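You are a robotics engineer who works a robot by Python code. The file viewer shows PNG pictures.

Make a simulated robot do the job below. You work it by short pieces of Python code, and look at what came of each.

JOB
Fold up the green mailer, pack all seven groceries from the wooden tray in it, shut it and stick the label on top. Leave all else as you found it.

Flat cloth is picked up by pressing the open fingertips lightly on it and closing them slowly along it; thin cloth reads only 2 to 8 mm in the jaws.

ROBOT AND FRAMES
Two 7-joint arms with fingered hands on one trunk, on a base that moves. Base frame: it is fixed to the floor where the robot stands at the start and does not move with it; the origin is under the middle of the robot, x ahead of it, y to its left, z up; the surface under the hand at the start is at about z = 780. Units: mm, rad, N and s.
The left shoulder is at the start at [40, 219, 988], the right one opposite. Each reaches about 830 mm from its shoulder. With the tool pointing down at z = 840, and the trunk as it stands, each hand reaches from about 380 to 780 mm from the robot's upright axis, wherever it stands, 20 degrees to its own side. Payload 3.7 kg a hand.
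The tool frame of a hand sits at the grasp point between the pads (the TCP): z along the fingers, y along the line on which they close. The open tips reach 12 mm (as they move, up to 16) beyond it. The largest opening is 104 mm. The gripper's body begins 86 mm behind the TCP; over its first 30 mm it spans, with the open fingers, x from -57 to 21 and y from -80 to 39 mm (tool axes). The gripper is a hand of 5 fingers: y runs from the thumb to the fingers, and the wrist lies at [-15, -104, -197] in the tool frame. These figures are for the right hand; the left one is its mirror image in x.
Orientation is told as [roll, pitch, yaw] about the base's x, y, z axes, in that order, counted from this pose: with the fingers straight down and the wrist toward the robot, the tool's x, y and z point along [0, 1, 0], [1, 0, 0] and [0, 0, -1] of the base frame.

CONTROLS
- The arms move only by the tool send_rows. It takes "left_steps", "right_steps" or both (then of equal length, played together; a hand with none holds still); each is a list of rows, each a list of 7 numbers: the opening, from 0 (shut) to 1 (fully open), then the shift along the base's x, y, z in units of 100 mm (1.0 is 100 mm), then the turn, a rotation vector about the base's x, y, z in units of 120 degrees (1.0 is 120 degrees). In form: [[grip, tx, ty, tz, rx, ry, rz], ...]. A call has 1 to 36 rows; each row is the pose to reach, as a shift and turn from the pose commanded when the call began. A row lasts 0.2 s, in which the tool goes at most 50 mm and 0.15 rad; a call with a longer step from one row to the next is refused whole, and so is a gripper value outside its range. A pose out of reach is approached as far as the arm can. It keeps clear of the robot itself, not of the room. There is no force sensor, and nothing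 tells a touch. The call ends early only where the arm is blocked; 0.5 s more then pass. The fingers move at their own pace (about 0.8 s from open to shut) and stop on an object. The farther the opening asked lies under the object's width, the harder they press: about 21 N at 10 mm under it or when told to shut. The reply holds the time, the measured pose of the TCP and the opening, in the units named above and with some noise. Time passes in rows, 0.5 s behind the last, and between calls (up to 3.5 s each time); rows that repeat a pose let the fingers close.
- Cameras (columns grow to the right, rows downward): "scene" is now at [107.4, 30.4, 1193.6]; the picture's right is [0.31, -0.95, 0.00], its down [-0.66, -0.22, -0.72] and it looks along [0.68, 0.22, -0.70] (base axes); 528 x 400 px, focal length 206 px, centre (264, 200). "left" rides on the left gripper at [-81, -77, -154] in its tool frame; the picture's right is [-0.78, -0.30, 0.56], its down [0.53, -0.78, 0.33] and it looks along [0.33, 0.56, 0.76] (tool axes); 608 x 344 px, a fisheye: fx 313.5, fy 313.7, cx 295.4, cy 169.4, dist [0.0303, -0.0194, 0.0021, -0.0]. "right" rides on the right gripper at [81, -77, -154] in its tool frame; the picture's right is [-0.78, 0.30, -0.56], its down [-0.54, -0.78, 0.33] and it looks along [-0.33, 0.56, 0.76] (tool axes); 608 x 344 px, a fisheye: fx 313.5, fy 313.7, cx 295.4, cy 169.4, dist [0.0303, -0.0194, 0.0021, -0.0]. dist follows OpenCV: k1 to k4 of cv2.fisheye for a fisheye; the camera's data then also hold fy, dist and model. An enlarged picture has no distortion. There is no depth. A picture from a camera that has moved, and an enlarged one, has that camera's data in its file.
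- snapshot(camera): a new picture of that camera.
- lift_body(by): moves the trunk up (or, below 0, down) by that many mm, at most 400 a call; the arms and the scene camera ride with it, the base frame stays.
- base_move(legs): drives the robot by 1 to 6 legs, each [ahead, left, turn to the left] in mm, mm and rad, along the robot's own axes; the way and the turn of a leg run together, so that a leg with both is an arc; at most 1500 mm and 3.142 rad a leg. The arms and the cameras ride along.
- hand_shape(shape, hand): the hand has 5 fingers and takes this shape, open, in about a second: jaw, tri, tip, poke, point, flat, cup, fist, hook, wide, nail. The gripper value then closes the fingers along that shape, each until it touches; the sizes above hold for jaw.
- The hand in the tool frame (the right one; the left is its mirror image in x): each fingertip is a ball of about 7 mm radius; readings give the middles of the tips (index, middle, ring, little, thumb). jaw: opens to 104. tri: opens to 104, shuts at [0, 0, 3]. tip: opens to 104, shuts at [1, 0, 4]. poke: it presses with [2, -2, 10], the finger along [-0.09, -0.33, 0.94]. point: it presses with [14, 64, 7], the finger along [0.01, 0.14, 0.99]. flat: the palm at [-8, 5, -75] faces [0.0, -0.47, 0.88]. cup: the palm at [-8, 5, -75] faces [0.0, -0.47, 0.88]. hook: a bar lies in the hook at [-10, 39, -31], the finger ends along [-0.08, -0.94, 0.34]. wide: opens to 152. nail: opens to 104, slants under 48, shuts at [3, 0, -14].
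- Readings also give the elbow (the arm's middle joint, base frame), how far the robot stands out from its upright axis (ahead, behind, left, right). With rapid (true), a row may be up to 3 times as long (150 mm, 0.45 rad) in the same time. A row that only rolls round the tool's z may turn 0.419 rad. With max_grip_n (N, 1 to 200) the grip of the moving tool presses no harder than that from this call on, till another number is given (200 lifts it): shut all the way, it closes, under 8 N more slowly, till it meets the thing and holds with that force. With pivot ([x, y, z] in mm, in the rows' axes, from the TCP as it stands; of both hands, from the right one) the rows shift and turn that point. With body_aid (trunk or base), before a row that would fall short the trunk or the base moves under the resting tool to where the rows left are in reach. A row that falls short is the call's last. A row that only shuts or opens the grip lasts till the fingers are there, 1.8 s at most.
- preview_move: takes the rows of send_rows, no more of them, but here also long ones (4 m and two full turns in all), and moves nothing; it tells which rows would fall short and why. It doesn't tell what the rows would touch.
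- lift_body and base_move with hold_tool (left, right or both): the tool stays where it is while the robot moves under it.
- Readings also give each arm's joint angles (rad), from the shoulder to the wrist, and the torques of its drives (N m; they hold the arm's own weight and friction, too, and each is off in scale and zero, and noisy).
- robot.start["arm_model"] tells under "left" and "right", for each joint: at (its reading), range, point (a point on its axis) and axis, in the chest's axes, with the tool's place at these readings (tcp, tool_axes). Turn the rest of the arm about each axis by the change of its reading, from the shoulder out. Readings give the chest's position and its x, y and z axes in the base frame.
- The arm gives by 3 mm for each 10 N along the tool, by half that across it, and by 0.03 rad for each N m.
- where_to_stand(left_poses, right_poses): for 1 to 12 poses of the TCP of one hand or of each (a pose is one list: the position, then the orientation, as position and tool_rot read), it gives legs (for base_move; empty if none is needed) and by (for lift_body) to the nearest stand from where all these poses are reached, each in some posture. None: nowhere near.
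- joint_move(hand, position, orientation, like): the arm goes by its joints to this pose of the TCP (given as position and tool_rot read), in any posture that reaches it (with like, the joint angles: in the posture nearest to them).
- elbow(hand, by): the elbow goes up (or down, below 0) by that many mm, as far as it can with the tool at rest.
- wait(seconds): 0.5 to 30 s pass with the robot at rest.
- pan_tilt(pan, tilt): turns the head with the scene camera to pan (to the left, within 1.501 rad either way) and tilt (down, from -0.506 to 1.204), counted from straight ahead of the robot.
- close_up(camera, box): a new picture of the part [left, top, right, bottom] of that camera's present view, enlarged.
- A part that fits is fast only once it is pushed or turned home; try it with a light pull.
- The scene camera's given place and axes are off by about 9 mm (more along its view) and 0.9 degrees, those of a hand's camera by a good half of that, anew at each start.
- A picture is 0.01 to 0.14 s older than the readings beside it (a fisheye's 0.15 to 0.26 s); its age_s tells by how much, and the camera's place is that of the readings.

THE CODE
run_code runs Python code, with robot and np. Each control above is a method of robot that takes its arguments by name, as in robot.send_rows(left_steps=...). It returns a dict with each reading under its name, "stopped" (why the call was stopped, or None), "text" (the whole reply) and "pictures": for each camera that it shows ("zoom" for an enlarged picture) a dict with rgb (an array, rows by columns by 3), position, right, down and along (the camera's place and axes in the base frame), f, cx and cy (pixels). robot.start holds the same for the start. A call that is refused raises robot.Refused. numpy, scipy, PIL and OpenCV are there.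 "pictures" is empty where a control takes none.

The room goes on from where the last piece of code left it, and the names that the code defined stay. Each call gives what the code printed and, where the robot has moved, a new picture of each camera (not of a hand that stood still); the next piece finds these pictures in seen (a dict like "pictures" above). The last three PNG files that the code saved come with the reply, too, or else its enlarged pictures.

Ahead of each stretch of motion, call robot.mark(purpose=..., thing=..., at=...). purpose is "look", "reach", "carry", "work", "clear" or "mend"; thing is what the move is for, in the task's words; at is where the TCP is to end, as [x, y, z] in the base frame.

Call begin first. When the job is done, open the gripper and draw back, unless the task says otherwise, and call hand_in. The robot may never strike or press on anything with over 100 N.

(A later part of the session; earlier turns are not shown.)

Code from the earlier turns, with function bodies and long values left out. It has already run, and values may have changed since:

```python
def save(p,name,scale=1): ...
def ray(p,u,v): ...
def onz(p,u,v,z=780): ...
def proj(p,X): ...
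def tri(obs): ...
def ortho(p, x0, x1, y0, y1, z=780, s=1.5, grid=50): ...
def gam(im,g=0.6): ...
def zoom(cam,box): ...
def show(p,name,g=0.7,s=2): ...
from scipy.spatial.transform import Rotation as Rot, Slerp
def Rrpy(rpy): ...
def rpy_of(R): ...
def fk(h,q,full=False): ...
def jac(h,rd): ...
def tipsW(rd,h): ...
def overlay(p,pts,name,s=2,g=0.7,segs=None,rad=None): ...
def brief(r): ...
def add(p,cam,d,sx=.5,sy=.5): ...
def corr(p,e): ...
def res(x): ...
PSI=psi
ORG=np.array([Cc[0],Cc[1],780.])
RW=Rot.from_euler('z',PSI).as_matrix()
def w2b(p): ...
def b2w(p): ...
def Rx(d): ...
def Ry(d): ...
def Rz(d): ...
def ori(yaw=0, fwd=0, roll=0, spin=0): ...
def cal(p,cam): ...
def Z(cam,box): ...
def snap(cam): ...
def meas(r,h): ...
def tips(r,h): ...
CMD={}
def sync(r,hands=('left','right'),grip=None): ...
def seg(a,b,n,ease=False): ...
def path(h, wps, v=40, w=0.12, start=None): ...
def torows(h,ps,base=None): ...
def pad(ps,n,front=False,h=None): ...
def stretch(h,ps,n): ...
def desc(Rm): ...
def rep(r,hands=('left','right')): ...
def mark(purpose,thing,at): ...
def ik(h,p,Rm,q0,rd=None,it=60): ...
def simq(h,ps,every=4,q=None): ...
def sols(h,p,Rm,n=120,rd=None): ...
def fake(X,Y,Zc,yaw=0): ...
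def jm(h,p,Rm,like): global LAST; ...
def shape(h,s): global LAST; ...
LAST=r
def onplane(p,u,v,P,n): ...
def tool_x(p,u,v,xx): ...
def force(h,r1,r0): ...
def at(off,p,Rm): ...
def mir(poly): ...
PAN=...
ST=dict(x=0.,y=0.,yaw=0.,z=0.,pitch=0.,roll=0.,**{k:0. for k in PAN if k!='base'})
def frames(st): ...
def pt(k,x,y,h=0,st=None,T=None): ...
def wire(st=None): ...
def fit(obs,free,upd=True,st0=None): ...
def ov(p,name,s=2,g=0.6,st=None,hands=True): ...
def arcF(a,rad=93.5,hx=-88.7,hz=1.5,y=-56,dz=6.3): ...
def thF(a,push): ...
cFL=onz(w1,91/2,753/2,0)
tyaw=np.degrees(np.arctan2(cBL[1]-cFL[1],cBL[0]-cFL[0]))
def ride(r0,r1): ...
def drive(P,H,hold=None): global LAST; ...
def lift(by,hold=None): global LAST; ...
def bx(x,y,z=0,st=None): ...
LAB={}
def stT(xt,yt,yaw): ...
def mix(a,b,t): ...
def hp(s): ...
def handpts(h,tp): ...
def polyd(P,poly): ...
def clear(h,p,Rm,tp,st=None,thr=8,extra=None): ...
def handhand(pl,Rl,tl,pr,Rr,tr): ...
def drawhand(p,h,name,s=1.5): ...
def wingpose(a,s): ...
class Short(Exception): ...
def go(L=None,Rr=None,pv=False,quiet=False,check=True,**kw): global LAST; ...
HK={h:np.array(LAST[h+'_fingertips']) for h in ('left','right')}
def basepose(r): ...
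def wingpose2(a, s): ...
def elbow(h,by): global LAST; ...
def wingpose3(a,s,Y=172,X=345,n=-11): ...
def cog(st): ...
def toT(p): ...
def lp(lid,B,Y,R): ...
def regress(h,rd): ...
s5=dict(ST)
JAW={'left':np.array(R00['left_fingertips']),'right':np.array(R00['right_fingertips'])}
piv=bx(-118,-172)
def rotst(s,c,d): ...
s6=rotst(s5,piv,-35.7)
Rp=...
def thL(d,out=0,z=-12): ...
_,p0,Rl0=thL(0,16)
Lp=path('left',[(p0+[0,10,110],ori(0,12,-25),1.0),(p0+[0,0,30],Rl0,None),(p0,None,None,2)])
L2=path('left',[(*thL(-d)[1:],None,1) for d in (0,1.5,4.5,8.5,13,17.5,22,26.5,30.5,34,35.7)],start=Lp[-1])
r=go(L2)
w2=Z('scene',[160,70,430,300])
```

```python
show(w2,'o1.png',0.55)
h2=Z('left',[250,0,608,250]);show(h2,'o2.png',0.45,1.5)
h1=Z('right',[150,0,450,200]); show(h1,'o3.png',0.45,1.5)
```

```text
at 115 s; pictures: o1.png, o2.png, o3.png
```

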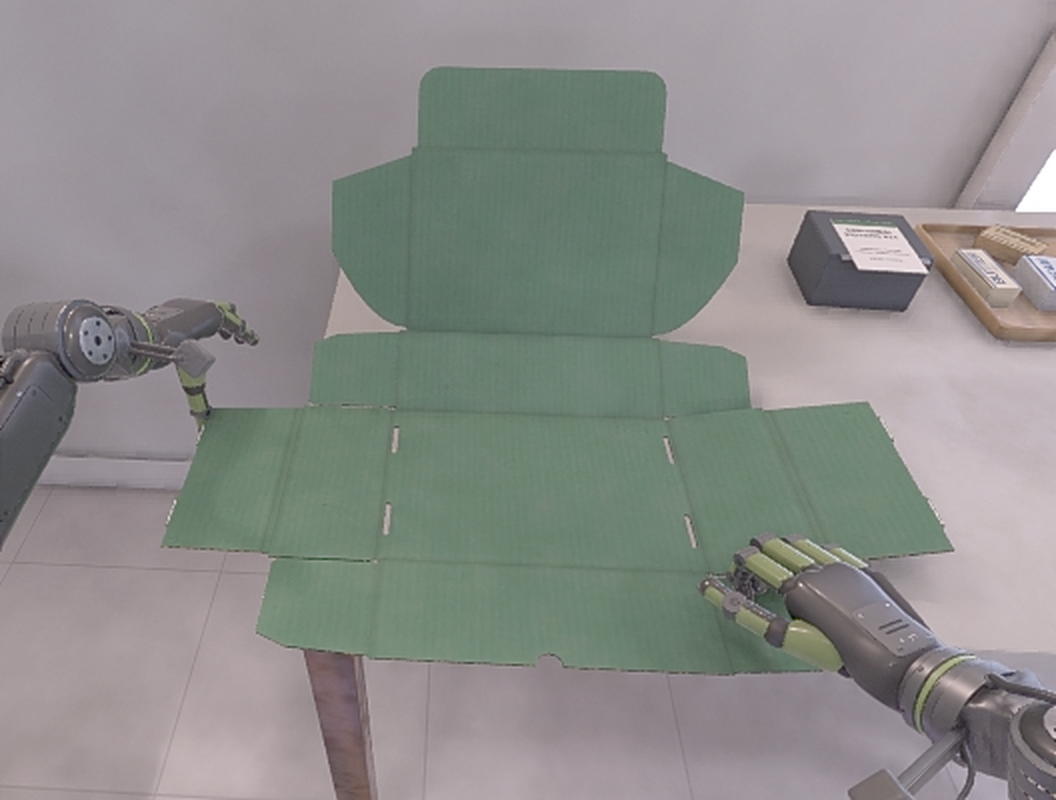

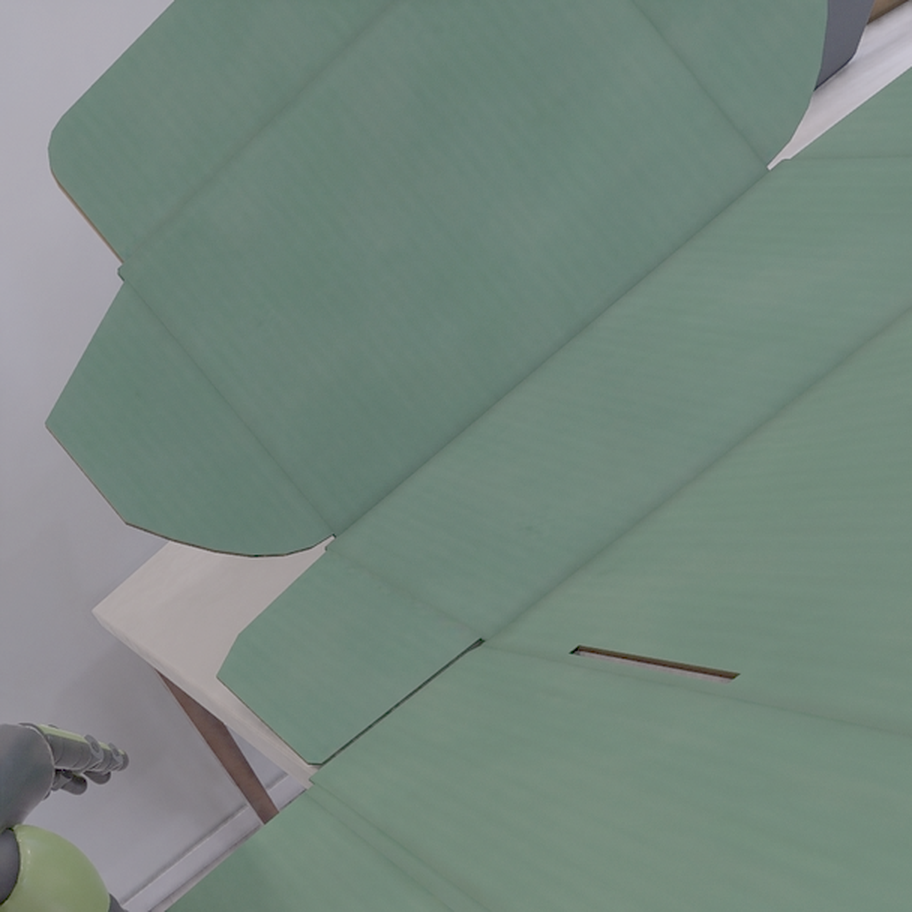

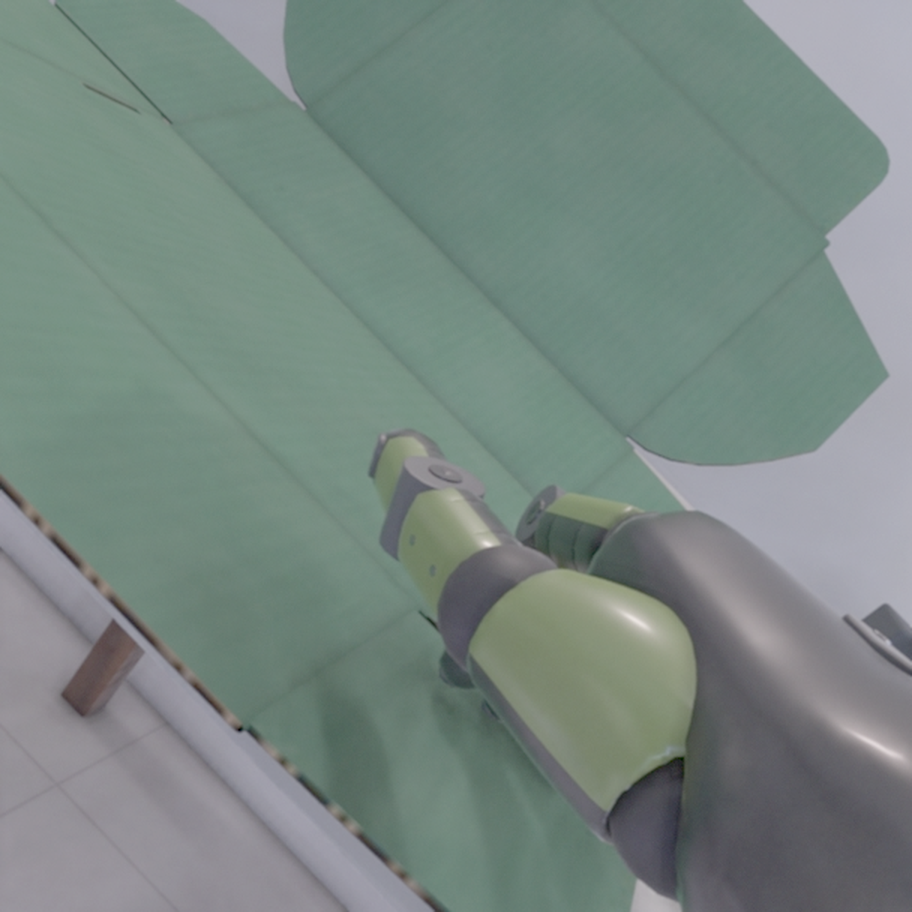

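```python
ob=[(w2,2,dict(sLFf=(388,503),sLFn=(386,534),sLBf=(396,426),sLBn=(394,452),sRBf=(666,436),sRBn=(672,463),sRFf=(687,515),sRFn=(694,547),FLc=(377,561),BLc=(396,408),BRc=(663,418),LIb=(210,408),LIf=(162,546),RIb=(868,402),RIf=(955,550),eBL1=(314,346),eBR1=(746,357),lidLc=(409,329),lidRc=(652,336),lidLf=(412,148),lidRf=(667,153),wR2=(744,193),wR1=(738,262),wL1=(331,245),wL2=(333,181),eFL1=(256,632),FWl=(369,656),FWr=(731,673))),
(h2,1.5,dict(BLc=(484,641),sLBf=(574,650),sLBn=(738,676),eBL1=(217,676),lidLc=(336,536),lidRc=(768,168),wL1=(126,523),wL2=(45,424),lidLf=(118,268))),
(h1,1.5,dict(BLc=(172,123),lidLc=(306,109),lidRc=(627,436),lidRf=(830,243),wR2=(889,375),wR1=(818,451),FWr=(239,729)))]
sf=fit(ob,['x','y','yaw','B','lid','wL','wR','RO','LO'])
print(toT([ST['x'],ST['y'],0]))
```

```text
{'x': -113.9, 'y': 72.4, 'yaw': 7.2, 'B': 28.1, 'lid': 26.3, 'wL': 2.0, 'wR': -0.7, 'RO': 11.2, 'LO': -0.7} res {'sLFf': 1.4, 'sLFn': 0.5, 'sLBf': 1.5, 'sLBn': 5.2, 'sRBf': 0.5, 'sRBn': 1.5, 'sRFf': 0.7, 'sRFn': 2.2, 'FLc': 1.4, 'BLc': 2.7, 'BRc': 2.3, 'LIb': 2.9, 'LIf': 1.0, 'RIb': 0.9, 'RIf': 0.5, 'eBL1': 1.0, 'eBR1': 0.3, 'lidLc': 1.4, 'lidRc': 0.9, 'lidLf': 1.2, 'lidRf': 1.8, 'wR2': 1.8, 'wR1': 3.5, 'wL1': 1.5, 'wL2': 1.0, 'eFL1': 0.4, 'FWl': 1.1, 'FWr': 4.3}
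[ 155.  -230.7    0. ]
at 115 s; pictures: none, as the robot has not moved
```

```python
# re-base the working frame on the table: origin at the mailer's present centre
def rebase(p,yaw):
    global ORG,RW,PSI,cFL,tyaw,LAB
    p=np.array([p[0],p[1],0.]);D=Rz(yaw)
    ORG=w2b(p);PSI=PSI+np.radians(yaw);RW=Rot.from_euler('z',PSI).as_matrix()
    cFL=(cFL-p)@D;tyaw-=yaw;LAB={k:(v-p)@D for k,v in LAB.items()}
    for h in CMD: CMD[h][0]=(CMD[h][0]-p)@D;CMD[h][1]=D.T@CMD[h][1]
    c=(np.array([ST['x'],ST['y'],0])-p)@D;ST.update(x=c[0],y=c[1],yaw=ST['yaw']-yaw)
rebase((ST['x'],ST['y']),tyaw);ST.update(wR=0,wL=1,LO=0);print(ST,cFL,basepose(LAST));rep(LAST)
def clearmin(h,p,Rm,tp,st,skip=()):
    X,rad,nm=handpts(h,tp);X=X@Rm.T+p;T=frames(st);m=np.array([not any(n.startswith(s) for s in skip) for n in nm]);best=(1e9,'')
    for k,v in PAN.items():
        Ti=np.linalg.inv(T[k]);d=np.where(m,polyd(X@Ti[:3,:3].T+Ti[:3,3],v[3])-rad,1e9);i=d.argmin()
        if d[i]<best[0]: best=(d[i],k+':'+nm[i])
    return best
rd=fake(-530,25,308,0);sh=np.array([-490,244,308])
import itertools
for B,lid,X,Y in ((28,26,335,178),(50,36,335,178),(70,38,300,182),(85,36,265,180),(100,35,245,172),(120,35,240,168),(145,33,240,165)):
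    st=dict(ST,B=B,lid=lid,wL=6);P=pt('wL',X,Y,-11 if B>45 else -16,st=st);out=[]
    for yw,fw,ro in itertools.product((-70,-55,-40,-25,-10,5),(-20,-5,10,25),(-70,-55,-40,-25,-10)):
        R=ori(yw,fw,ro);p=at(JAW['left'][0],P,R);wr=p+R@np.array([15,-104,-197]);d=np.linalg.norm(wr-sh)
        if not 260<d<580: continue
        c=clearmin('left',p,R,JAW['left'],st,skip=('f0_8','f0_7','f1_8','f1_7','f2_8'))
        out.append((round(min(c[0],12)),yw,fw,ro,round(d),c[1]))
    out.sort(key=lambda o:(-o[0],abs(o[1]+30)+abs(o[2])+abs(o[3]+35)));print(B,P.round(),out[:5])
```

```text
{'x': np.float64(0.0), 'y': np.float64(0.0), 'yaw': np.float64(0.01797830406514933), 'z': 0, 'pitch': 0, 'roll': 0, 'F': 0, 'B': np.float64(28.08441793523529), 'eFL': 0, 'eFR': 0, 'eBL': 0, 'eBR': -2, 'lid': np.float64(26.34626863757849), 'wL': 1, 'wR': 0, 'flap': 0.0, 'LO': 0, 'LB': 0.0, 'LI': 0.0, 'RO': np.float64(11.179934245244135), 'RB': 0.0, 'RI': 0} [-155.   230.7    0. ] (array([-567.9,   84.5,    0. ]), np.float64(2.807033768760295))
t 115.1 stopped None
 left p [130.  326.4   6. ] err [-0.7 -2.6 -1.5] yfr [-15.3  16.9  -5.1] w 99.1 jaw q [0.88, 0.38, -0.49, 1.01, 0.84, -0.81, -0.16] elb [-304.  424.  134.]
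 right p [-145.5 -176.8  -14.6] err [ 1.4 -1.   6.5] yfr [22.9 25.3 -0.5] w 39.9 hook q [0.39, 1.48, -1.11, 2.21, -0.45, -0.44, 1.7] elb [-476. -447.  267.]
28 [273. 179. 155.] [(-6, -10, 25, -10, 544, 'wL:f0_6'), (-6, 5, 25, -25, 530, 'wL:f0_6'), (-6, -10, 25, -70, 578, 'wL:f0_5'), (-6, 5, 10, -70, 573, 'wL:f0_5'), (-7, 5, 10, -40, 561, 'wL:f0_6')]
50 [174. 179. 215.] [(7, 5, -20, -55, 579, 'wL:f2_7'), (6, -10, -5, -55, 573, 'wL:f0_6'), (6, 5, -20, -40, 579, 'wL:f2_7'), (5, -10, -5, -40, 563, 'wL:f0_6'), (5, -25, 10, -55, 572, 'wL:f0_6')]
70 [101. 183. 193.] [(12, -25, -5, -40, 545, 'wL:f0_6'), (12, -25, -5, -25, 522, 'wL:f0_6'), (12, -40, -5, -25, 568, 'wL:f0_6'), (12, -40, 10, -40, 547, 'wL:f0_6'), (12, -40, 10, -55, 570, 'wL:f2_7')]
85 [ 73. 181. 160.] [(12, -25, -5, -40, 516, 'wL:f2_7'), (12, -40, -5, -40, 571, 'wL:f2_7'), (12, -25, -5, -25, 490, 'wL:f0_6'), (12, -40, -5, -25, 537, 'wL:f0_6'), (12, -40, 10, -40, 520, 'wL:f0_6')]
100 [ 49. 173. 135.] [(12, -40, -5, -40, 546, 'wL:f2_7'), (12, -25, -5, -25, 464, 'wL:f2_7'), (12, -40, -5, -25, 510, 'wL:f0_6'), (12, -40, 10, -40, 497, 'wL:f2_7'), (12, -25, 10, -25, 413, 'wL:f2_7')]
120 [ 11. 169. 108.] [(12, -40, -5, -25, 472, 'wL:f2_7'), (12, -40, 10, -25, 431, 'wL:f2_7'), (12, -25, -20, -25, 482, 'wL:f2_7'), (12, -55, -5, -25, 519, 'wL:f2_7'), (12, -40, -20, -25, 521, 'wL:f2_7')]
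145 [-26. 166.  63.] [(12, -25, -5, -10, 362, 'wL:th10'), (12, -40, -5, -10, 398, 'wL:f2_7'), (12, -40, 10, -10, 368, 'wL:f2_7'), (12, -25, -20, -10, 416, 'wL:f2_7'), (12, -55, -5, -10, 437, 'wL:f2_7')]
at 115 s; pictures: none, as the robot has not moved
```

```python
Rh=ori(48,35,-8);ph=at(HK['right'][1],(-55,158,11),Rh)
Rp=path('right',[(CMD['right'][0]+[0,5,28],None,None,2),(ph+[0,-10,28],Rh,None,8),(ph+[0,0,3],None,None,2),(ph+[0,0,-11],None,None,2)])
Rl=ori(-12,14,-32)
Lp=path('left',[(CMD['left'][0]+[0,14,30],None,None,2),((140,290,200),Rl,None,8)])
for x in Lp[::2]: print(clear('left',x[0],x[1],JAW['left'],thr=10))
simq('right',Rp,3)
mark('reach','left panel of the mailer, to hold it down',ph)
r=go(Lp,Rp)
print(clear('right',*meas(r,'right'),r['right_fingertips'],thr=30,extra=b2w(r['right_elbow'])))
```

```text
['LI:th10=7']
[]
[]
[]
[]
0 [-147.  -173.3   -7.1] [0.43, 1.49, -1.12, 2.24, -0.31, -0.45, 1.6] 0.0 [-476. -447.  270.]
3 [-129.   -94.7    7.1] [0.54, 1.27, -1.13, 2.26, -0.1, -0.55, 1.26] 0.0 [-439. -429.  217.]
6 [-101.9   19.5    7.4] [0.69, 0.93, -1.24, 2.14, -0.05, -0.62, 1.03] 0.0 [-371. -370.  153.]
9 [-74.9 133.6   7.7] [0.82, 0.61, -1.33, 1.9, -0.05, -0.56, 0.91] 0.0 [-309. -289.  125.]
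12 [-74.9 143.6 -24.3] [0.74, 0.56, -1.31, 1.82, -0.14, -0.51, 0.92] 0.001 [-318. -275.  105.]
13 [-74.9 143.6 -31.3] [0.72, 0.55, -1.31, 1.8, -0.16, -0.49, 0.93] 0.001 [-321. -274.  101.]
t 119.0 stopped None
 left p [140.9 289.2 198.2] err [ 0.9 -0.8 -1.8] yfr [-11.8  14.  -32.1] w 103.7 jaw q [1.2, 0.33, -0.35, 0.92, 1.04, -1.18, 0.11] elb [-257.  413.  215.]
 right p [-72.6 143.5 -20. ] err [ 2.3 -0.2 11.3] yfr [47.8 36.3 -8.1] w 40.2 hook q [0.76, 0.57, -1.34, 1.82, -0.21, -0.49, 1.01] elb [-316. -278.  111.]
['base:f0_8=16', 'base:f1_8=9', 'base:f2_8=5', 'base:f3_8=12', 'F:th2=20', 'F:wrist=19', 'F:fore=30', 'eFL:f0_8=25', 'eFL:th8=23', 'LO:f0_8=2', 'LO:f1_8=1', 'LO:f2_8=6', 'LO:f3_8=28', 'LO:th10=25', 'table:f1_8=4']
at 119 s; pictures: scene, right, left
```

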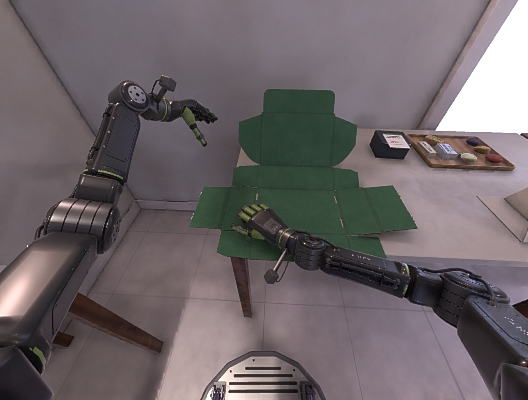

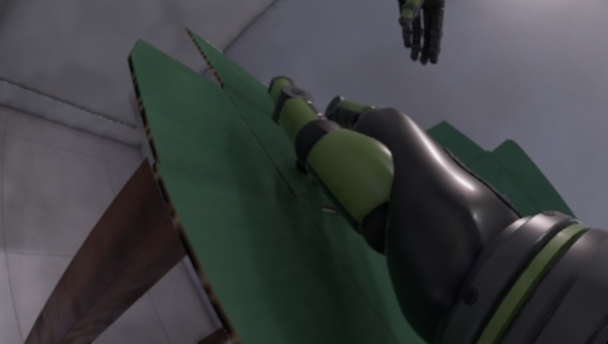

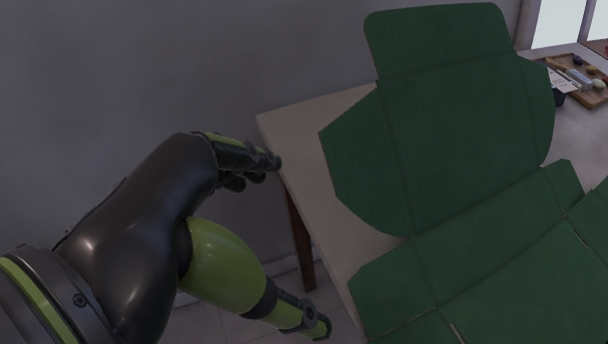

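```python
mark('reach','left wing of the lid',CMD['left'][0])
zc=CMD['right'][0][2]
r=drive((-495,50),0,hold='both')
print([l for l in r['text'].split('\n') if l.startswith('cut')])
w2=Z('scene',[150,60,430,320]); ov(w2,'o1.png',2,0.55)
h2=Z('left',[250,0,608,300]);ov(h2,'o2.png',1.5,0.45)
```

```text
leg [70.48881041357403, -34.26321763767579, -0.048892899220780994]
(array([-497.4,   52.6,    0. ]), np.float64(0.02140973484423292))
t 121.8 stopped None
 left p [139.2 291.1 199.3] err [-0.8  1.1 -0.7] yfr [-11.9  14.  -32. ] w 103.7 jaw q [0.94, 0.56, -0.23, 1.39, 1.1, -1.31, 0.28] elb [-227.  437.  170.]
 right p [-73.2 143.2 -20. ] err [ 1.8 -0.5 11.3] yfr [48.  36.3 -8.3] w 39.8 hook q [0.67, 0.47, -1.4, 1.95, -0.31, -0.67, 0.97] elb [-275. -290.   81.]
[]
at 122 s; pictures: scene, o1.png, o2.png
```

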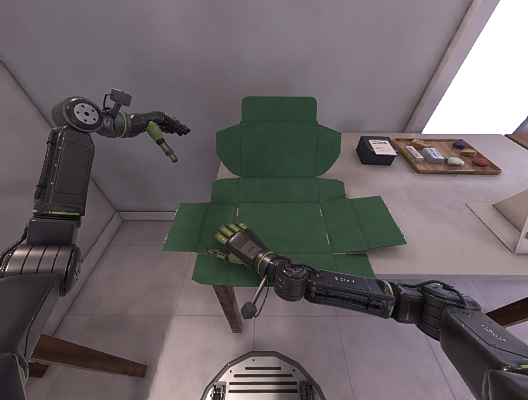

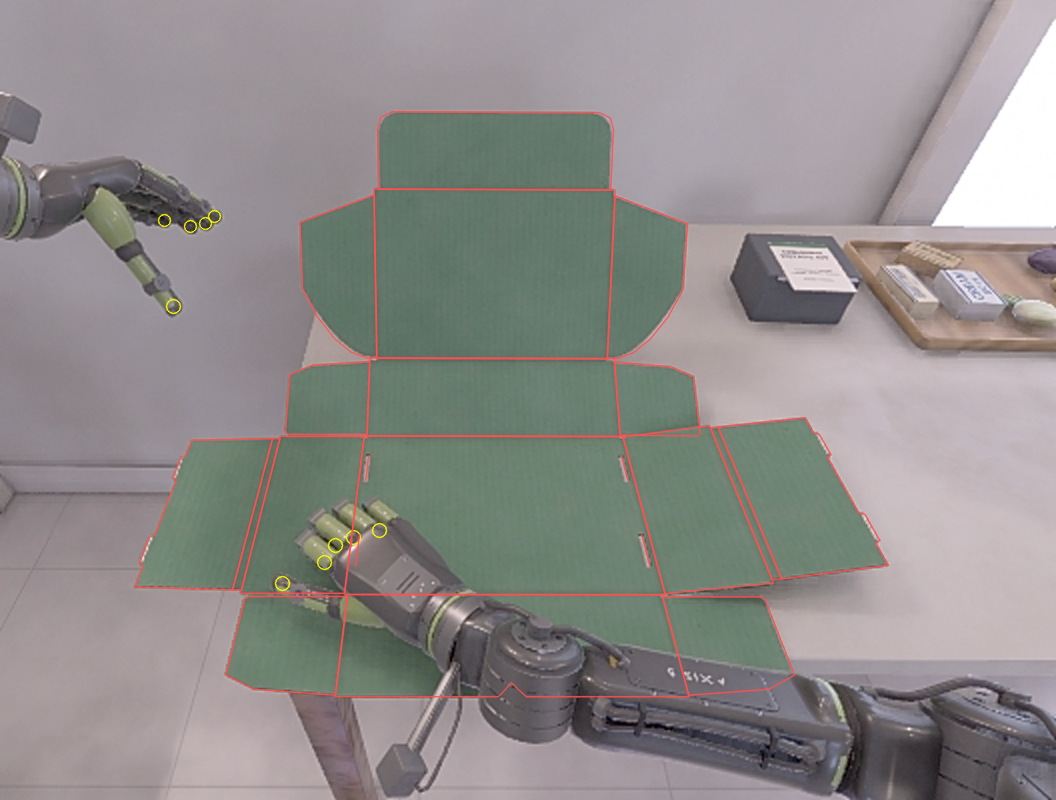

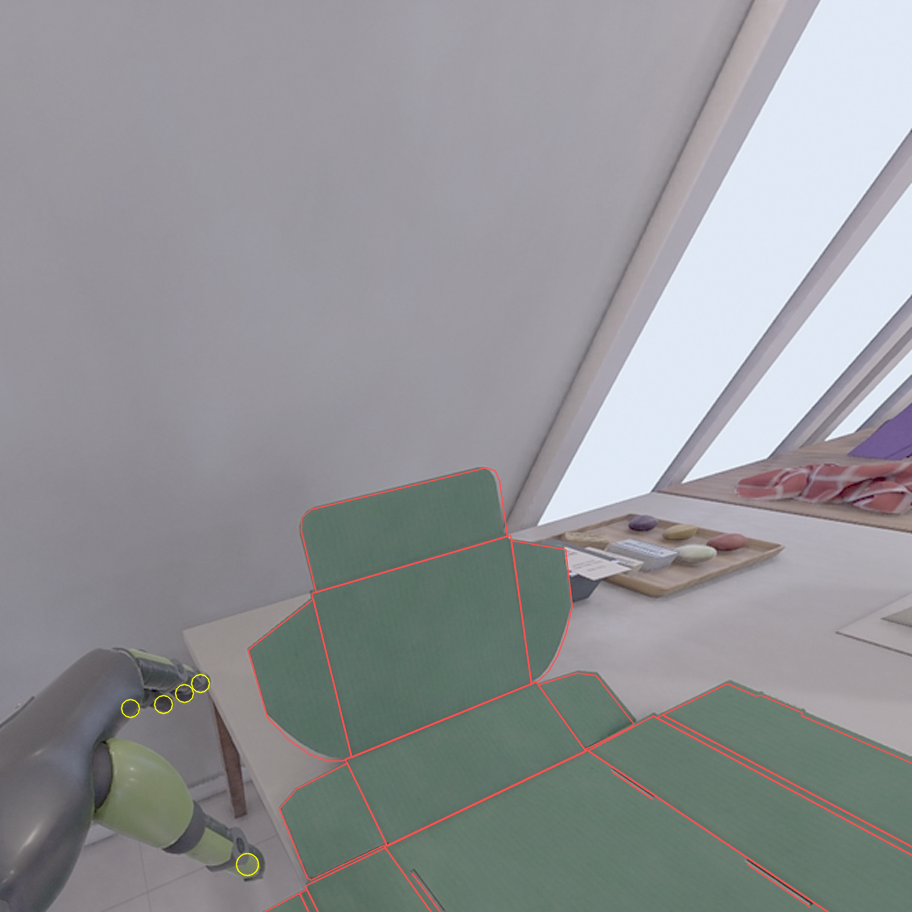

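```python
s7=dict(ST);JAW['left']=np.array(LAST['left_fingertips'])
KB=[28,40,55,70,85,100,120,145]
def bpose(B,s=None,dl=0):
    s=s or s7;I=lambda v:float(np.interp(B,KB,v))
    st=dict(s,B=B,lid=I([26.3,33,38,39,37,35,35,33])+dl,wL=I([1,5,6,6,6,6,6,6]))
    R=ori(I([-6,-8,-12,-20,-25,-30,-34,-36]),I([4,2,0,0,0,2,2,0]),I([-38,-42,-45,-42,-40,-35,-25,-12]))
    P=pt('wL',I([340,338,333,305,270,248,240,240]),I([180,180,180,182,180,174,170,167]),I([-27,-21,-14,-11,-11,-11,-11,-11]),st=st)
    return st,at(JAW['left'][0],P,R),R
q=LAST['left_joint angles']
for B in (28,34,40,48,55,62,70,78,85,100,110,120,132,145):
    st,p,R=bpose(B);q,e,el=ik('left',p,R,q)
    print(B,p.round(),np.round(q,2).tolist(),round(e,3),clear('left',p,R,JAW['left'],st,thr=6,extra=el),[c for c in clear('right',*meas(LAST,'right'),HK['right'],st,thr=15) if c[:2] in('li','wL','fl','B:')],handhand(p,R,JAW['left'],*meas(LAST,'right'),HK['right']))
```

```text
28 [230. 190. 147.] [1.22, 0.23, -0.36, 0.68, 1.03, -1.12, 0.14] 0.0 [] [] (222, 'th10', 'f2_4')
34 [202. 192. 173.] [1.16, 0.29, -0.34, 0.9, 1.05, -1.24, 0.25] 0.001 [] [] (210, 'th10', 'f2_4')
40 [171. 194. 194.] [1.11, 0.34, -0.32, 1.08, 1.09, -1.33, 0.34] 0.0 [] [] (198, 'th10', 'f2_3')
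48 [132. 197. 210.] [1.05, 0.39, -0.28, 1.25, 1.15, -1.43, 0.41] 0.0 [] [] (184, 'th10', 'f2_3')
55 [ 97. 199. 218.] [0.99, 0.43, -0.24, 1.38, 1.21, -1.5, 0.46] 0.0 ['wL:f0_8=4'] [] (172, 'th10', 'f1_3')
62 [ 71. 203. 209.] [0.94, 0.46, -0.22, 1.46, 1.26, -1.54, 0.44] 0.0 ['wL:f0_8=2', 'wL:f1_8=5'] [] (156, 'th10', 'f1_3')
70 [ 46. 208. 196.] [0.89, 0.49, -0.21, 1.53, 1.31, -1.58, 0.39] 0.0 ['wL:f0_8=1', 'wL:f1_8=3'] [] (139, 'th10', 'f1_2')
78 [ 30. 210. 179.] [0.83, 0.51, -0.2, 1.57, 1.34, -1.58, 0.35] 0.0 ['wL:f0_8=1', 'wL:f1_8=2', 'wL:f2_8=5'] [] (122, 'th10', 'f1_3')
85 [ 19. 211. 162.] [0.79, 0.52, -0.2, 1.6, 1.35, -1.58, 0.3] 0.0 ['wL:f0_8=1', 'wL:f1_8=1', 'wL:f2_8=4'] [] (109, 'th10', 'f1_3')
100 [ -1. 208. 135.] [0.7, 0.54, -0.21, 1.69, 1.33, -1.56, 0.22] 0.0 ['wL:f0_8=1', 'wL:f1_8=0', 'wL:f2_8=5'] [] (83, 'th10', 'f0_3')
110 [-19. 208. 122.] [0.65, 0.57, -0.22, 1.79, 1.3, -1.56, 0.21] 0.0 ['wL:f0_8=1', 'wL:f1_8=-1', 'wL:f2_8=5'] [] (73, 'th10', 'f0_3')
120 [-34. 208. 107.] [0.61, 0.59, -0.24, 1.87, 1.26, -1.55, 0.18] 0.0 ['wL:f0_8=1', 'wL:f1_8=-1', 'wL:f2_8=6'] [] (65, 'th10', 'f0_3')
132 [-53. 207.  89.] [0.55, 0.63, -0.28, 1.98, 1.18, -1.55, 0.18] 0.0 ['wL:f0_8=1', 'wL:f1_8=-2', 'wL:f2_8=5'] ['lid:f2_0=10', 'lid:f3_0=5', 'lid:palm=4', 'wL:f1_1=14', 'wL:f2_1=12', 'flap:wrist=6'] (39, 'f0_8', 'f2_4')
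145 [-69. 207.  65.] [0.5, 0.65, -0.33, 2.08, 1.07, -1.53, 0.17] 0.0 ['wL:f0_8=1', 'wL:f1_8=-2', 'wL:f2_8=4'] ['lid:f0_0=7', 'lid:f1_0=3', 'lid:f2_2=0', 'lid:f3_4=-9', 'lid:th0=-4', 'lid:palm=-19', 'lid:wrist=-34', 'wL:f0_4=-8', 'wL:f1_4=-9', 'wL:f2_4=-9', 'wL:f3_4=3', 'wL:th3=7', 'wL:palm=-12', 'flap:th0=5', 'flap:palm=-3', 'flap:wrist=-37', 'flap:camarm=-9'] (15, 'f0_8', 'f1_4')
at 122 s; pictures: none, as the robot has not moved
```

```python
st,p,R=bpose(28)
w=[(p+[-2,62,22],R,None,4),(p+[2,22,4],None,None,1),(p,None,None,1)]
Lp=path('left',w)
for x in Lp: print(clear('left',x[0],x[1],JAW['left'],thr=8),end='')
Lp=path('left',w+[(*bpose(B)[1:],None,1) for B in (30,34,39,45,51,57,63,70)])
mark('work','back wall of the mailer',Lp[-1][0])
r=go(Lp)
ST.update(bpose(70)[0])
w2=Z('scene',[120,70,430,330]); ov(w2,'o1.png',2,0.55)
h2=Z('left',[200,0,608,344]);ov(h2,'o2.png',1.5,0.45)
```

```text
[][][][][]['wL:f0_5=7']t 125.8 stopped None
 left p [ 46.5 209.8 194.8] err [ 0.8  1.5 -1.6] yfr [-19.7  -0.1 -41.9] w 101.4 jaw q [0.88, 0.5, -0.21, 1.54, 1.31, -1.58, 0.4] elb [-229.  417.  146.]
at 126 s; pictures: scene, left, o1.png, o2.png
```

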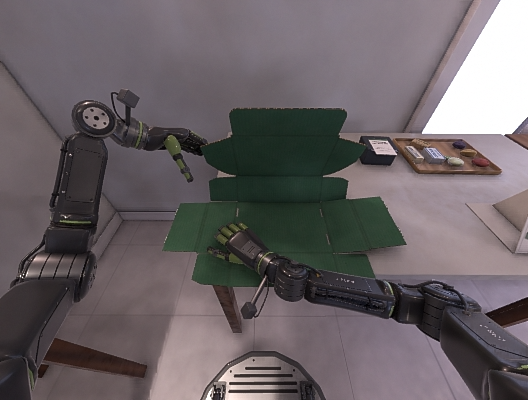

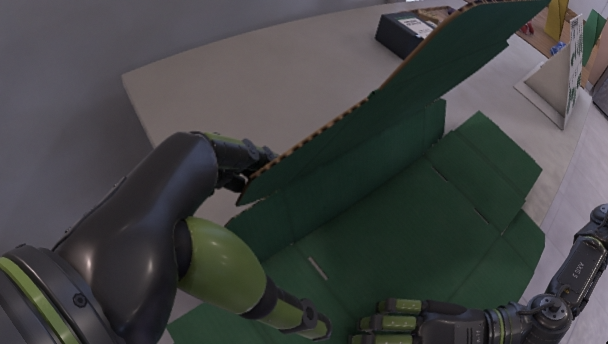

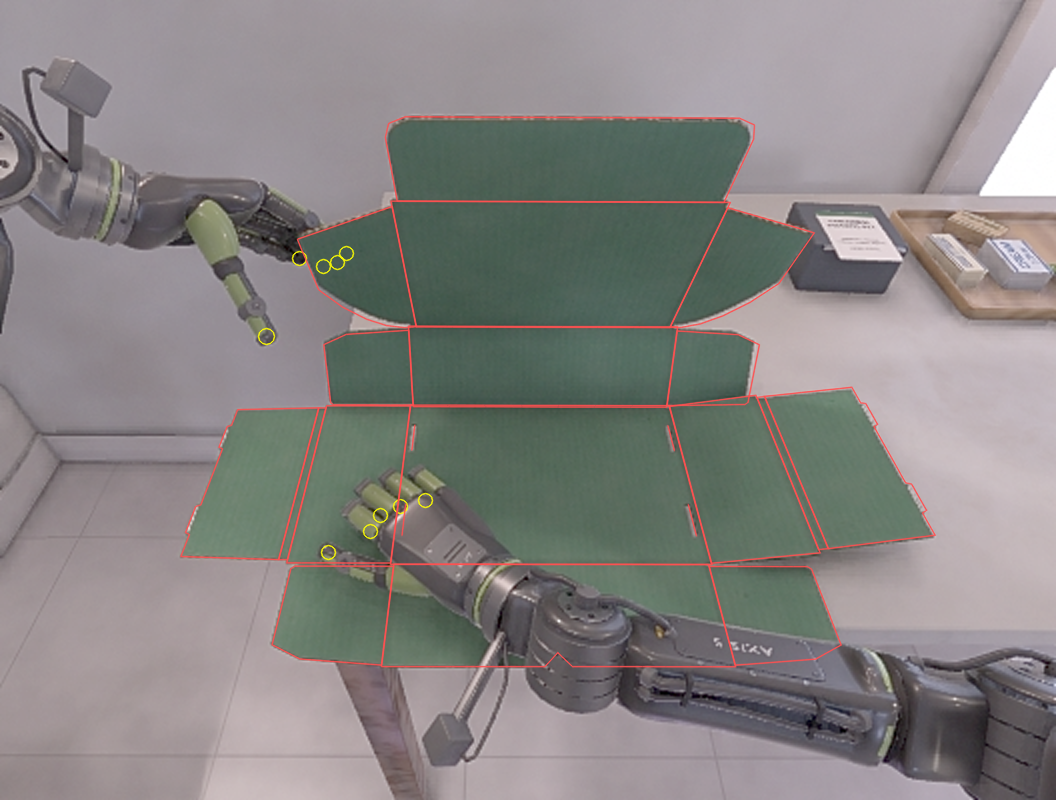

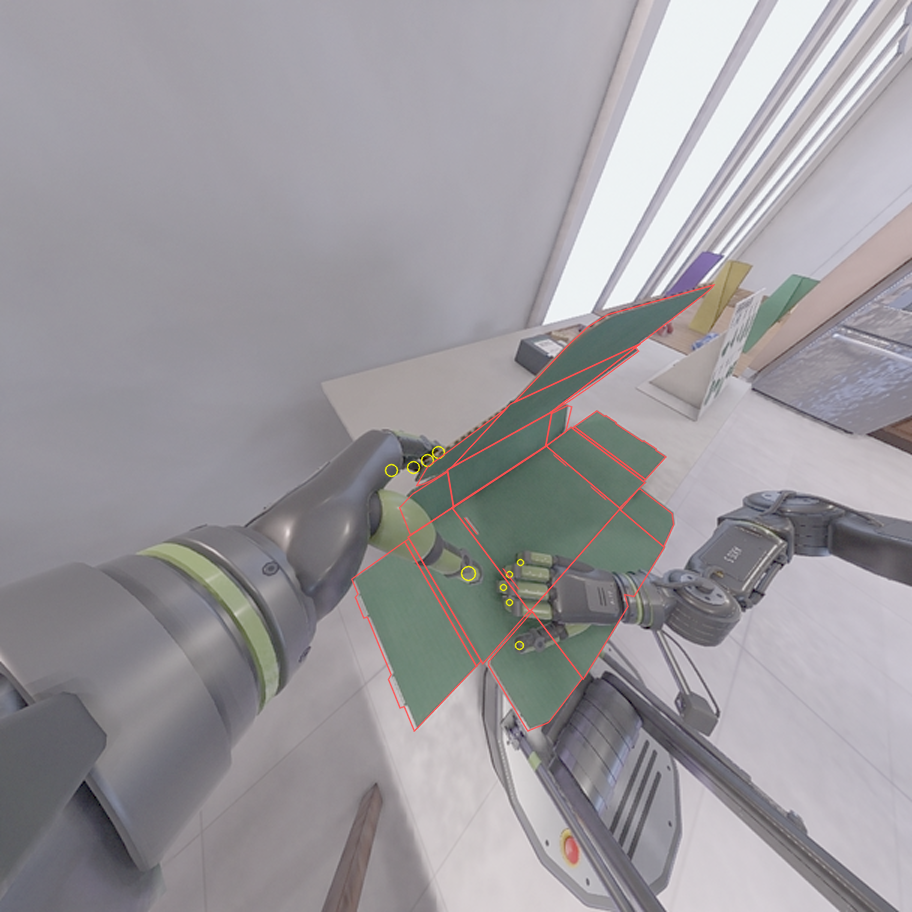

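```python
Lp=path('left',[(*bpose(B)[1:],None,1) for B in (75,81,87,94,101,108,114,120)])
mark('work','back wall of the mailer',Lp[-1][0])
r=go(Lp)
ST.update(bpose(120)[0])
w2=Z('scene',[120,110,430,350]); ov(w2,'o1.png',2,0.55)
h2=Z('left',[220,40,560,300]);ov(h2,'o2.png',1.5,0.45)
h1=Z('right',[150,0,500,250]); ov(h1,'o3.png',1.5,0.45)
```

```text
t 127.9 stopped None
 left p [-34.8 208.6 107.5] err [-0.4  1.   0.7] yfr [-34.2   2.7 -24.9] w 102.5 jaw q [0.61, 0.6, -0.25, 1.88, 1.26, -1.54, 0.19] elb [-295.  447.  104.]
at 128 s; pictures: scene, left, o1.png, o2.png, o3.png
```

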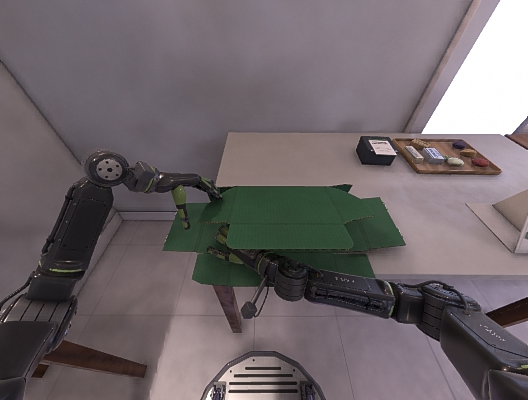

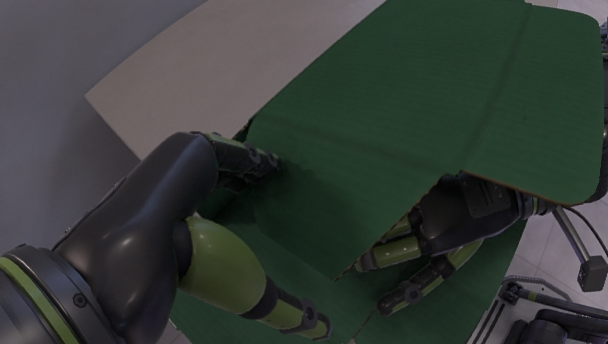

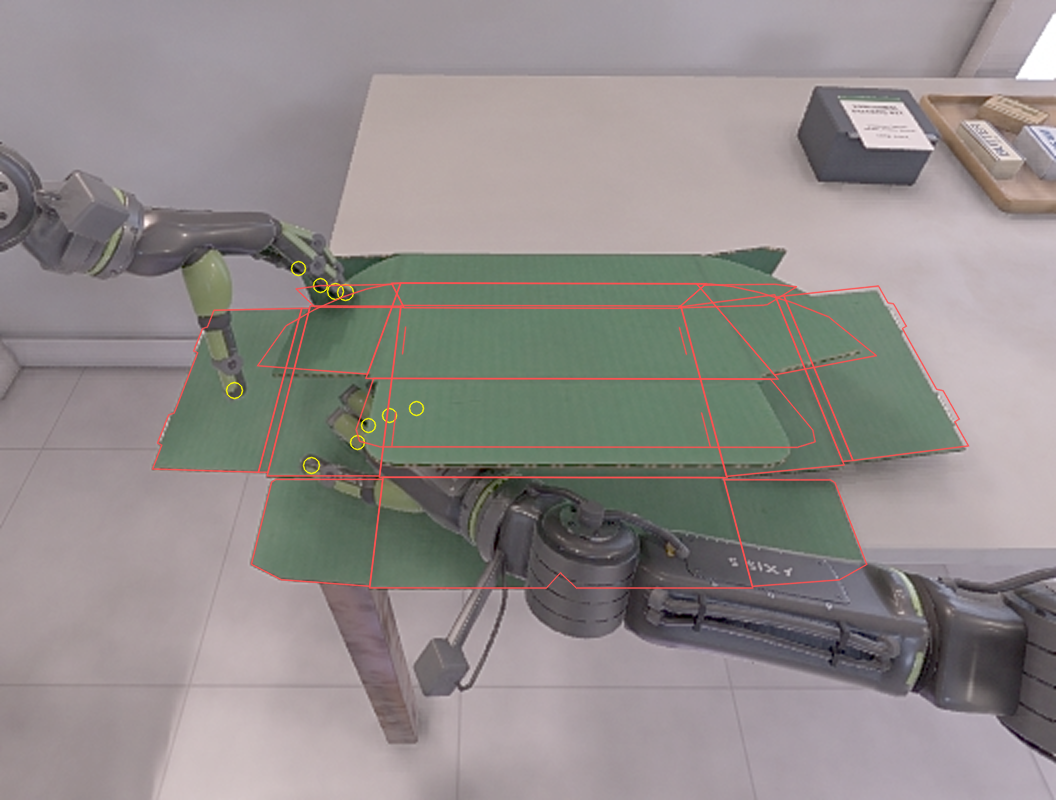

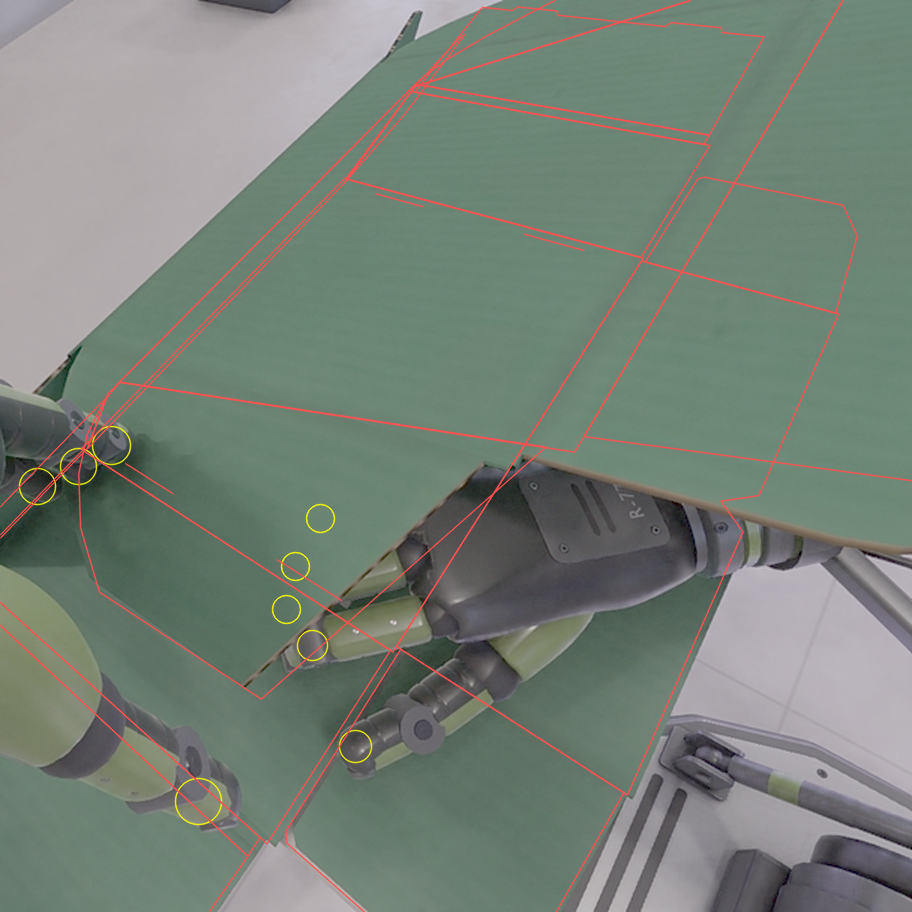

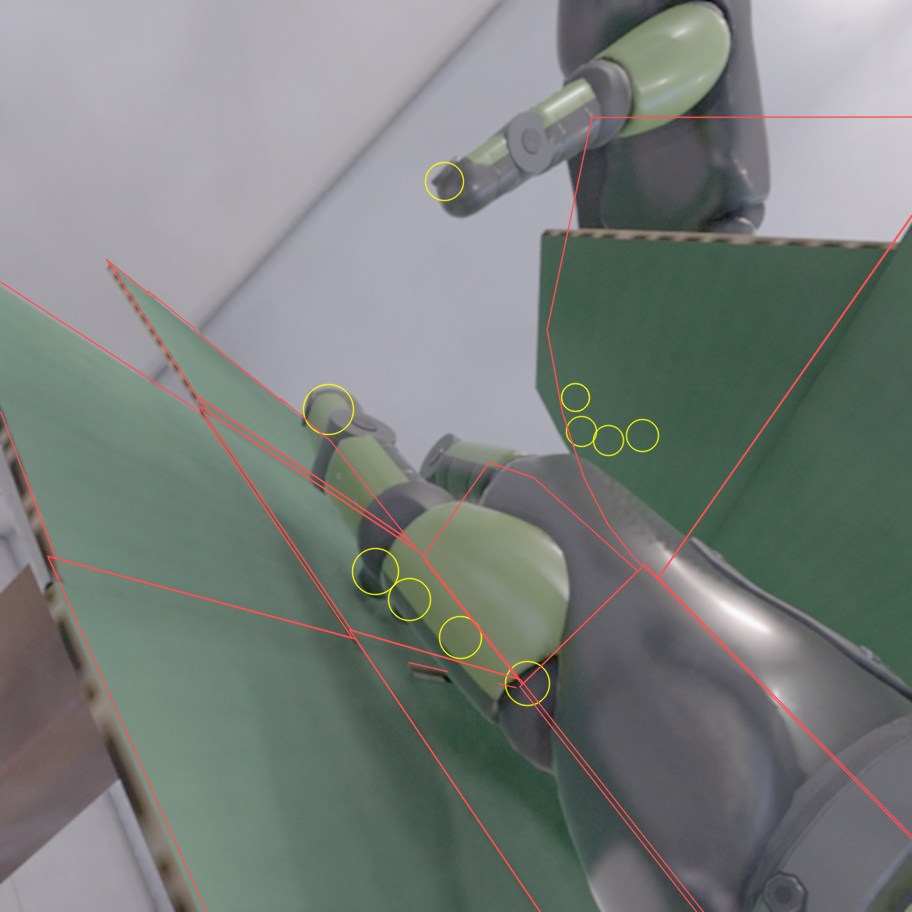

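```python
ob=[(w2,2,dict(lidLf=(368,378),lidRf=(765,379),wR2=(862,353),wL2=(272,375),lidLc=(403,254),lidRc=(697,254),flapL=(390,465),flapR=(775,464),eBR1=(784,249),eBL1=(305,258))),
(h2,1.5,dict(wL2=(244,688),lidLf=(520,461))),(h1,1.5,dict(wL2=(543,232),wL1=(537,387)))]
sf=fit(ob,['B','lid','wL','wR','eBR','flap'])
T=frames(sf);print((np.linalg.inv(T['wL'])@np.c_[tips(LAST,'left'),np.ones(5)].T).T)
print(clear('right',*meas(LAST,'right'),HK['right'],thr=40))
```

```text
{'B': 104.6, 'lid': 59.1, 'wL': 16.3, 'wR': 2.0, 'eBR': -15.5, 'flap': 3.2} res {'lidLf': 7.5, 'lidRf': 0.9, 'wR2': 2.0, 'wL2': 4.0, 'lidLc': 3.2, 'lidRc': 5.2, 'flapL': 5.6, 'flapR': 4.1, 'eBR1': 0.8, 'eBL1': 12.8, 'wL1': 4.1}
[[260.  170.3  -7.8   1. ]
 [248.1 182.5  -6.4   1. ]
 [238.6 196.8 -10.5   1. ]
 [232.  211.2 -28.3   1. ]
 [348.6 246.1   4.3   1. ]]
['base:f0_8=16', 'base:f1_8=9', 'base:f2_8=5', 'base:f3_8=13', 'base:th6=32', 'F:f0_8=31', 'F:th2=21', 'F:palm=33', 'F:wrist=20', 'eFL:f0_8=24', 'eFL:f1_8=40', 'eFL:th8=23', 'lid:f3_0=40', 'lid:palm=40', 'LO:f0_8=2', 'LO:f1_8=2', 'LO:f2_8=6', 'LO:f3_8=28', 'LO:th10=26', 'table:f1_8=5']
at 128 s; pictures: none, as the robot has not moved
```

```python
s8=dict(ST,wR=0,flap=0)
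def rootpose(B,lid,X,Y,o,wL=2):
    st=dict(s8,B=B,lid=lid,wL=wL);R=ori(*o);P=pt('wL' if Y>133 else 'lid',X,Y,-11,st=st);return st,at(JAW['left'][0],P,R),R
seq=[(107,55,252,160,(-42,2,-24),13),(111,49,242,146,(-52,1,-24),8),(116,42,232,130,(-61,0,-23),3),(122,36,224,116,(-68,0,-22),2)]
seq2=[(128,35,224,116,(-68,0,-18),2),(135,34,224,116,(-68,0,-12),2),(142,33,224,116,(-68,0,-7),2),(148,31,222,116,(-68,0,-3),2),(152,29,221,116,(-68,0,-2),2)]
q=LAST['left_joint angles'];print(CMD['left'][0])
for a in seq+seq2:
    st,p,R=rootpose(*a);q,e,el=ik('left',p,R,q)
    print(a[0],p.round(),np.round(q,2).tolist(),round(e,3),clear('left',p,R,JAW['left'],st,thr=8,extra=el),[c for c in clear('right',*meas(LAST,'right'),HK['right'],st,thr=20) if c[:2] in('li','wL','fl','B:')])
st=rootpose(*seq[-1])[0]
Rp=path('right',[(meas(LAST,'right')[0]+[-6,-4,8],None,None,2),((-150,-20,-8),ori(50,40,-8),None),((-175,-170,12),ori(45,38,-5),None),((-160,-270,50),ori(35,30,0),None)])
q=LAST['right_joint angles']
for x in Rp:
    q,e,el=ik('right',x[0],x[1],q);print(x[0].round(),round(e,3),round(q[3],2),el.round(),clear('right',x[0],x[1],HK['right'],st,thr=12,extra=el))
```

```text
[-34.4 207.6 106.8]
107 [-24. 204. 112.] [0.7, 0.57, -0.3, 1.75, 1.33, -1.59, 0.03] 0.0 ['wL:f0_8=1', 'wL:f1_8=-1', 'wL:f2_8=3'] []
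111 [-10. 196. 113.] [0.82, 0.51, -0.37, 1.56, 1.4, -1.66, -0.15] 0.0 ['wL:f0_8=1', 'wL:f1_8=-1', 'wL:f2_8=3'] []
116 [  1. 184. 110.] [0.92, 0.45, -0.44, 1.4, 1.42, -1.72, -0.32] 0.0 ['lid:f0_8=1', 'lid:f1_8=-0', 'wL:f0_8=1', 'wL:f1_8=-1', 'wL:f2_8=3'] []
122 [  7. 172. 103.] [0.97, 0.39, -0.49, 1.3, 1.43, -1.75, -0.45] 0.0 ['B:f2_8=4', 'lid:f0_8=1', 'lid:f1_8=-0', 'lid:f2_8=4', 'wL:f1_8=7', 'wL:f2_8=5', 'wL:th9=7'] []
128 [ -3. 172.  95.] [0.92, 0.43, -0.49, 1.42, 1.4, -1.71, -0.44] 0.0 ['B:f2_8=4', 'lid:f0_8=1', 'lid:f1_8=-1', 'lid:f2_8=4', 'wL:f1_8=7', 'wL:f2_8=5', 'wL:th10=7'] ['lid:f3_0=15', 'lid:palm=15']
135 [-13. 172.  85.] [0.85, 0.47, -0.49, 1.57, 1.34, -1.66, -0.42] 0.0 ['B:f2_8=4', 'lid:f0_8=1', 'lid:f1_8=-1', 'lid:f2_8=4', 'wL:f1_8=7', 'wL:f2_8=5', 'wL:th10=7'] ['lid:f0_0=17', 'lid:f1_0=6', 'lid:f2_0=1', 'lid:f3_0=-5', 'lid:palm=-6', 'lid:wrist=5', 'wL:f0_1=13', 'wL:f1_0=5', 'wL:f2_1=3', 'wL:f3_2=12', 'wL:palm=7', 'flap:wrist=-10']
142 [-23. 172.  74.] [0.79, 0.5, -0.5, 1.69, 1.28, -1.61, -0.42] 0.0 ['B:f2_8=4', 'lid:f0_8=1', 'lid:f1_8=-1', 'lid:f2_8=3', 'wL:f1_8=7', 'wL:f2_8=5'] ['lid:f0_0=5', 'lid:f1_0=-5', 'lid:f2_1=-5', 'lid:f3_3=-9', 'lid:th0=8', 'lid:palm=-19', 'lid:wrist=-23', 'wL:f0_0=-10', 'wL:f1_2=-9', 'wL:f2_2=-9', 'wL:f3_4=4', 'wL:th3=17', 'wL:palm=-15', 'flap:th0=13', 'flap:palm=3', 'flap:wrist=-44', 'flap:camarm=8']
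148 [-27. 172.  64.] [0.75, 0.52, -0.51, 1.76, 1.23, -1.57, -0.42] 0.0 ['B:f2_8=4', 'lid:f0_8=1', 'lid:f1_8=-1', 'lid:f2_8=4', 'wL:f1_8=7', 'wL:f2_8=5'] ['lid:f0_0=11', 'lid:f1_0=9', 'lid:f2_3=4', 'lid:f3_5=-8', 'lid:th0=-12', 'lid:palm=-19', 'lid:wrist=-33', 'wL:f0_4=-9', 'wL:f1_4=-6', 'wL:f2_4=-6', 'wL:f3_5=2', 'wL:th4=1', 'wL:palm=-6', 'flap:th0=3', 'flap:palm=-2', 'flap:wrist=-29', 'flap:cam=-16']
152 [-30. 172.  58.] [0.72, 0.53, -0.51, 1.79, 1.21, -1.55, -0.43] 0.001 ['B:f1_8=8', 'B:f2_8=3', 'lid:f0_8=1', 'lid:f1_8=-1', 'lid:f2_8=3', 'wL:f1_8=6', 'wL:f2_8=5'] ['lid:f0_0=18', 'lid:f1_0=19', 'lid:f2_5=6', 'lid:f3_6=-7', 'lid:th2=-19', 'lid:palm=-9', 'lid:wrist=-21', 'wL:f0_5=-8', 'wL:f1_5=-6', 'wL:f2_5=-6', 'wL:f3_5=3', 'wL:th4=-9', 'wL:palm=4', 'flap:th0=6', 'flap:palm=4', 'flap:wrist=-17', 'flap:cam=-18']
[-77. 142. -21.] 0.001 1.95 [-272. -293.   86.] ['base:f1_8=6', 'base:f2_8=3', 'base:f3_8=11', 'LO:f0_8=-0', 'LO:f1_8=-1', 'LO:f2_8=5', 'table:f1_8=2']
[-79. 139. -12.] 0.0 1.99 [-270. -296.   90.] ['base:f1_8=12', 'LO:f0_8=10', 'LO:f1_8=9']
[-93. 107. -11.] 0.0 2.07 [-290. -329.   95.] ['base:f0_8=11', 'base:f1_8=10']
[-108.   76.  -10.] 0.0 2.15 [-315. -361.  103.] ['base:f1_8=12', 'F:f0_8=12']
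[-122.   44.   -9.] 0.0 2.21 [-343. -390.  114.] []
[-136.   12.   -9.] 0.0 2.25 [-374. -415.  129.] []
[-150.  -20.   -8.] 0.0 2.27 [-411. -435.  144.] []
[-156.  -58.   -3.] 0.0 2.3 [-442. -451.  167.] []
[-162.  -95.    2.] 0.0 2.31 [-484. -458.  182.] []
[-169. -132.    7.] 0.0 2.3 [-544. -440.  169.] []
[-175. -170.   12.] 0.0 2.27 [-581. -424.  166.] []
[-170. -203.   25.] 0.0 2.27 [-582. -437.  193.] []
[-165. -237.   37.] 0.0 2.26 [-584. -445.  218.] []
[-160. -270.   50.] 0.001 2.23 [-587. -448.  232.] []
at 128 s; pictures: none, as the robot has not moved
```

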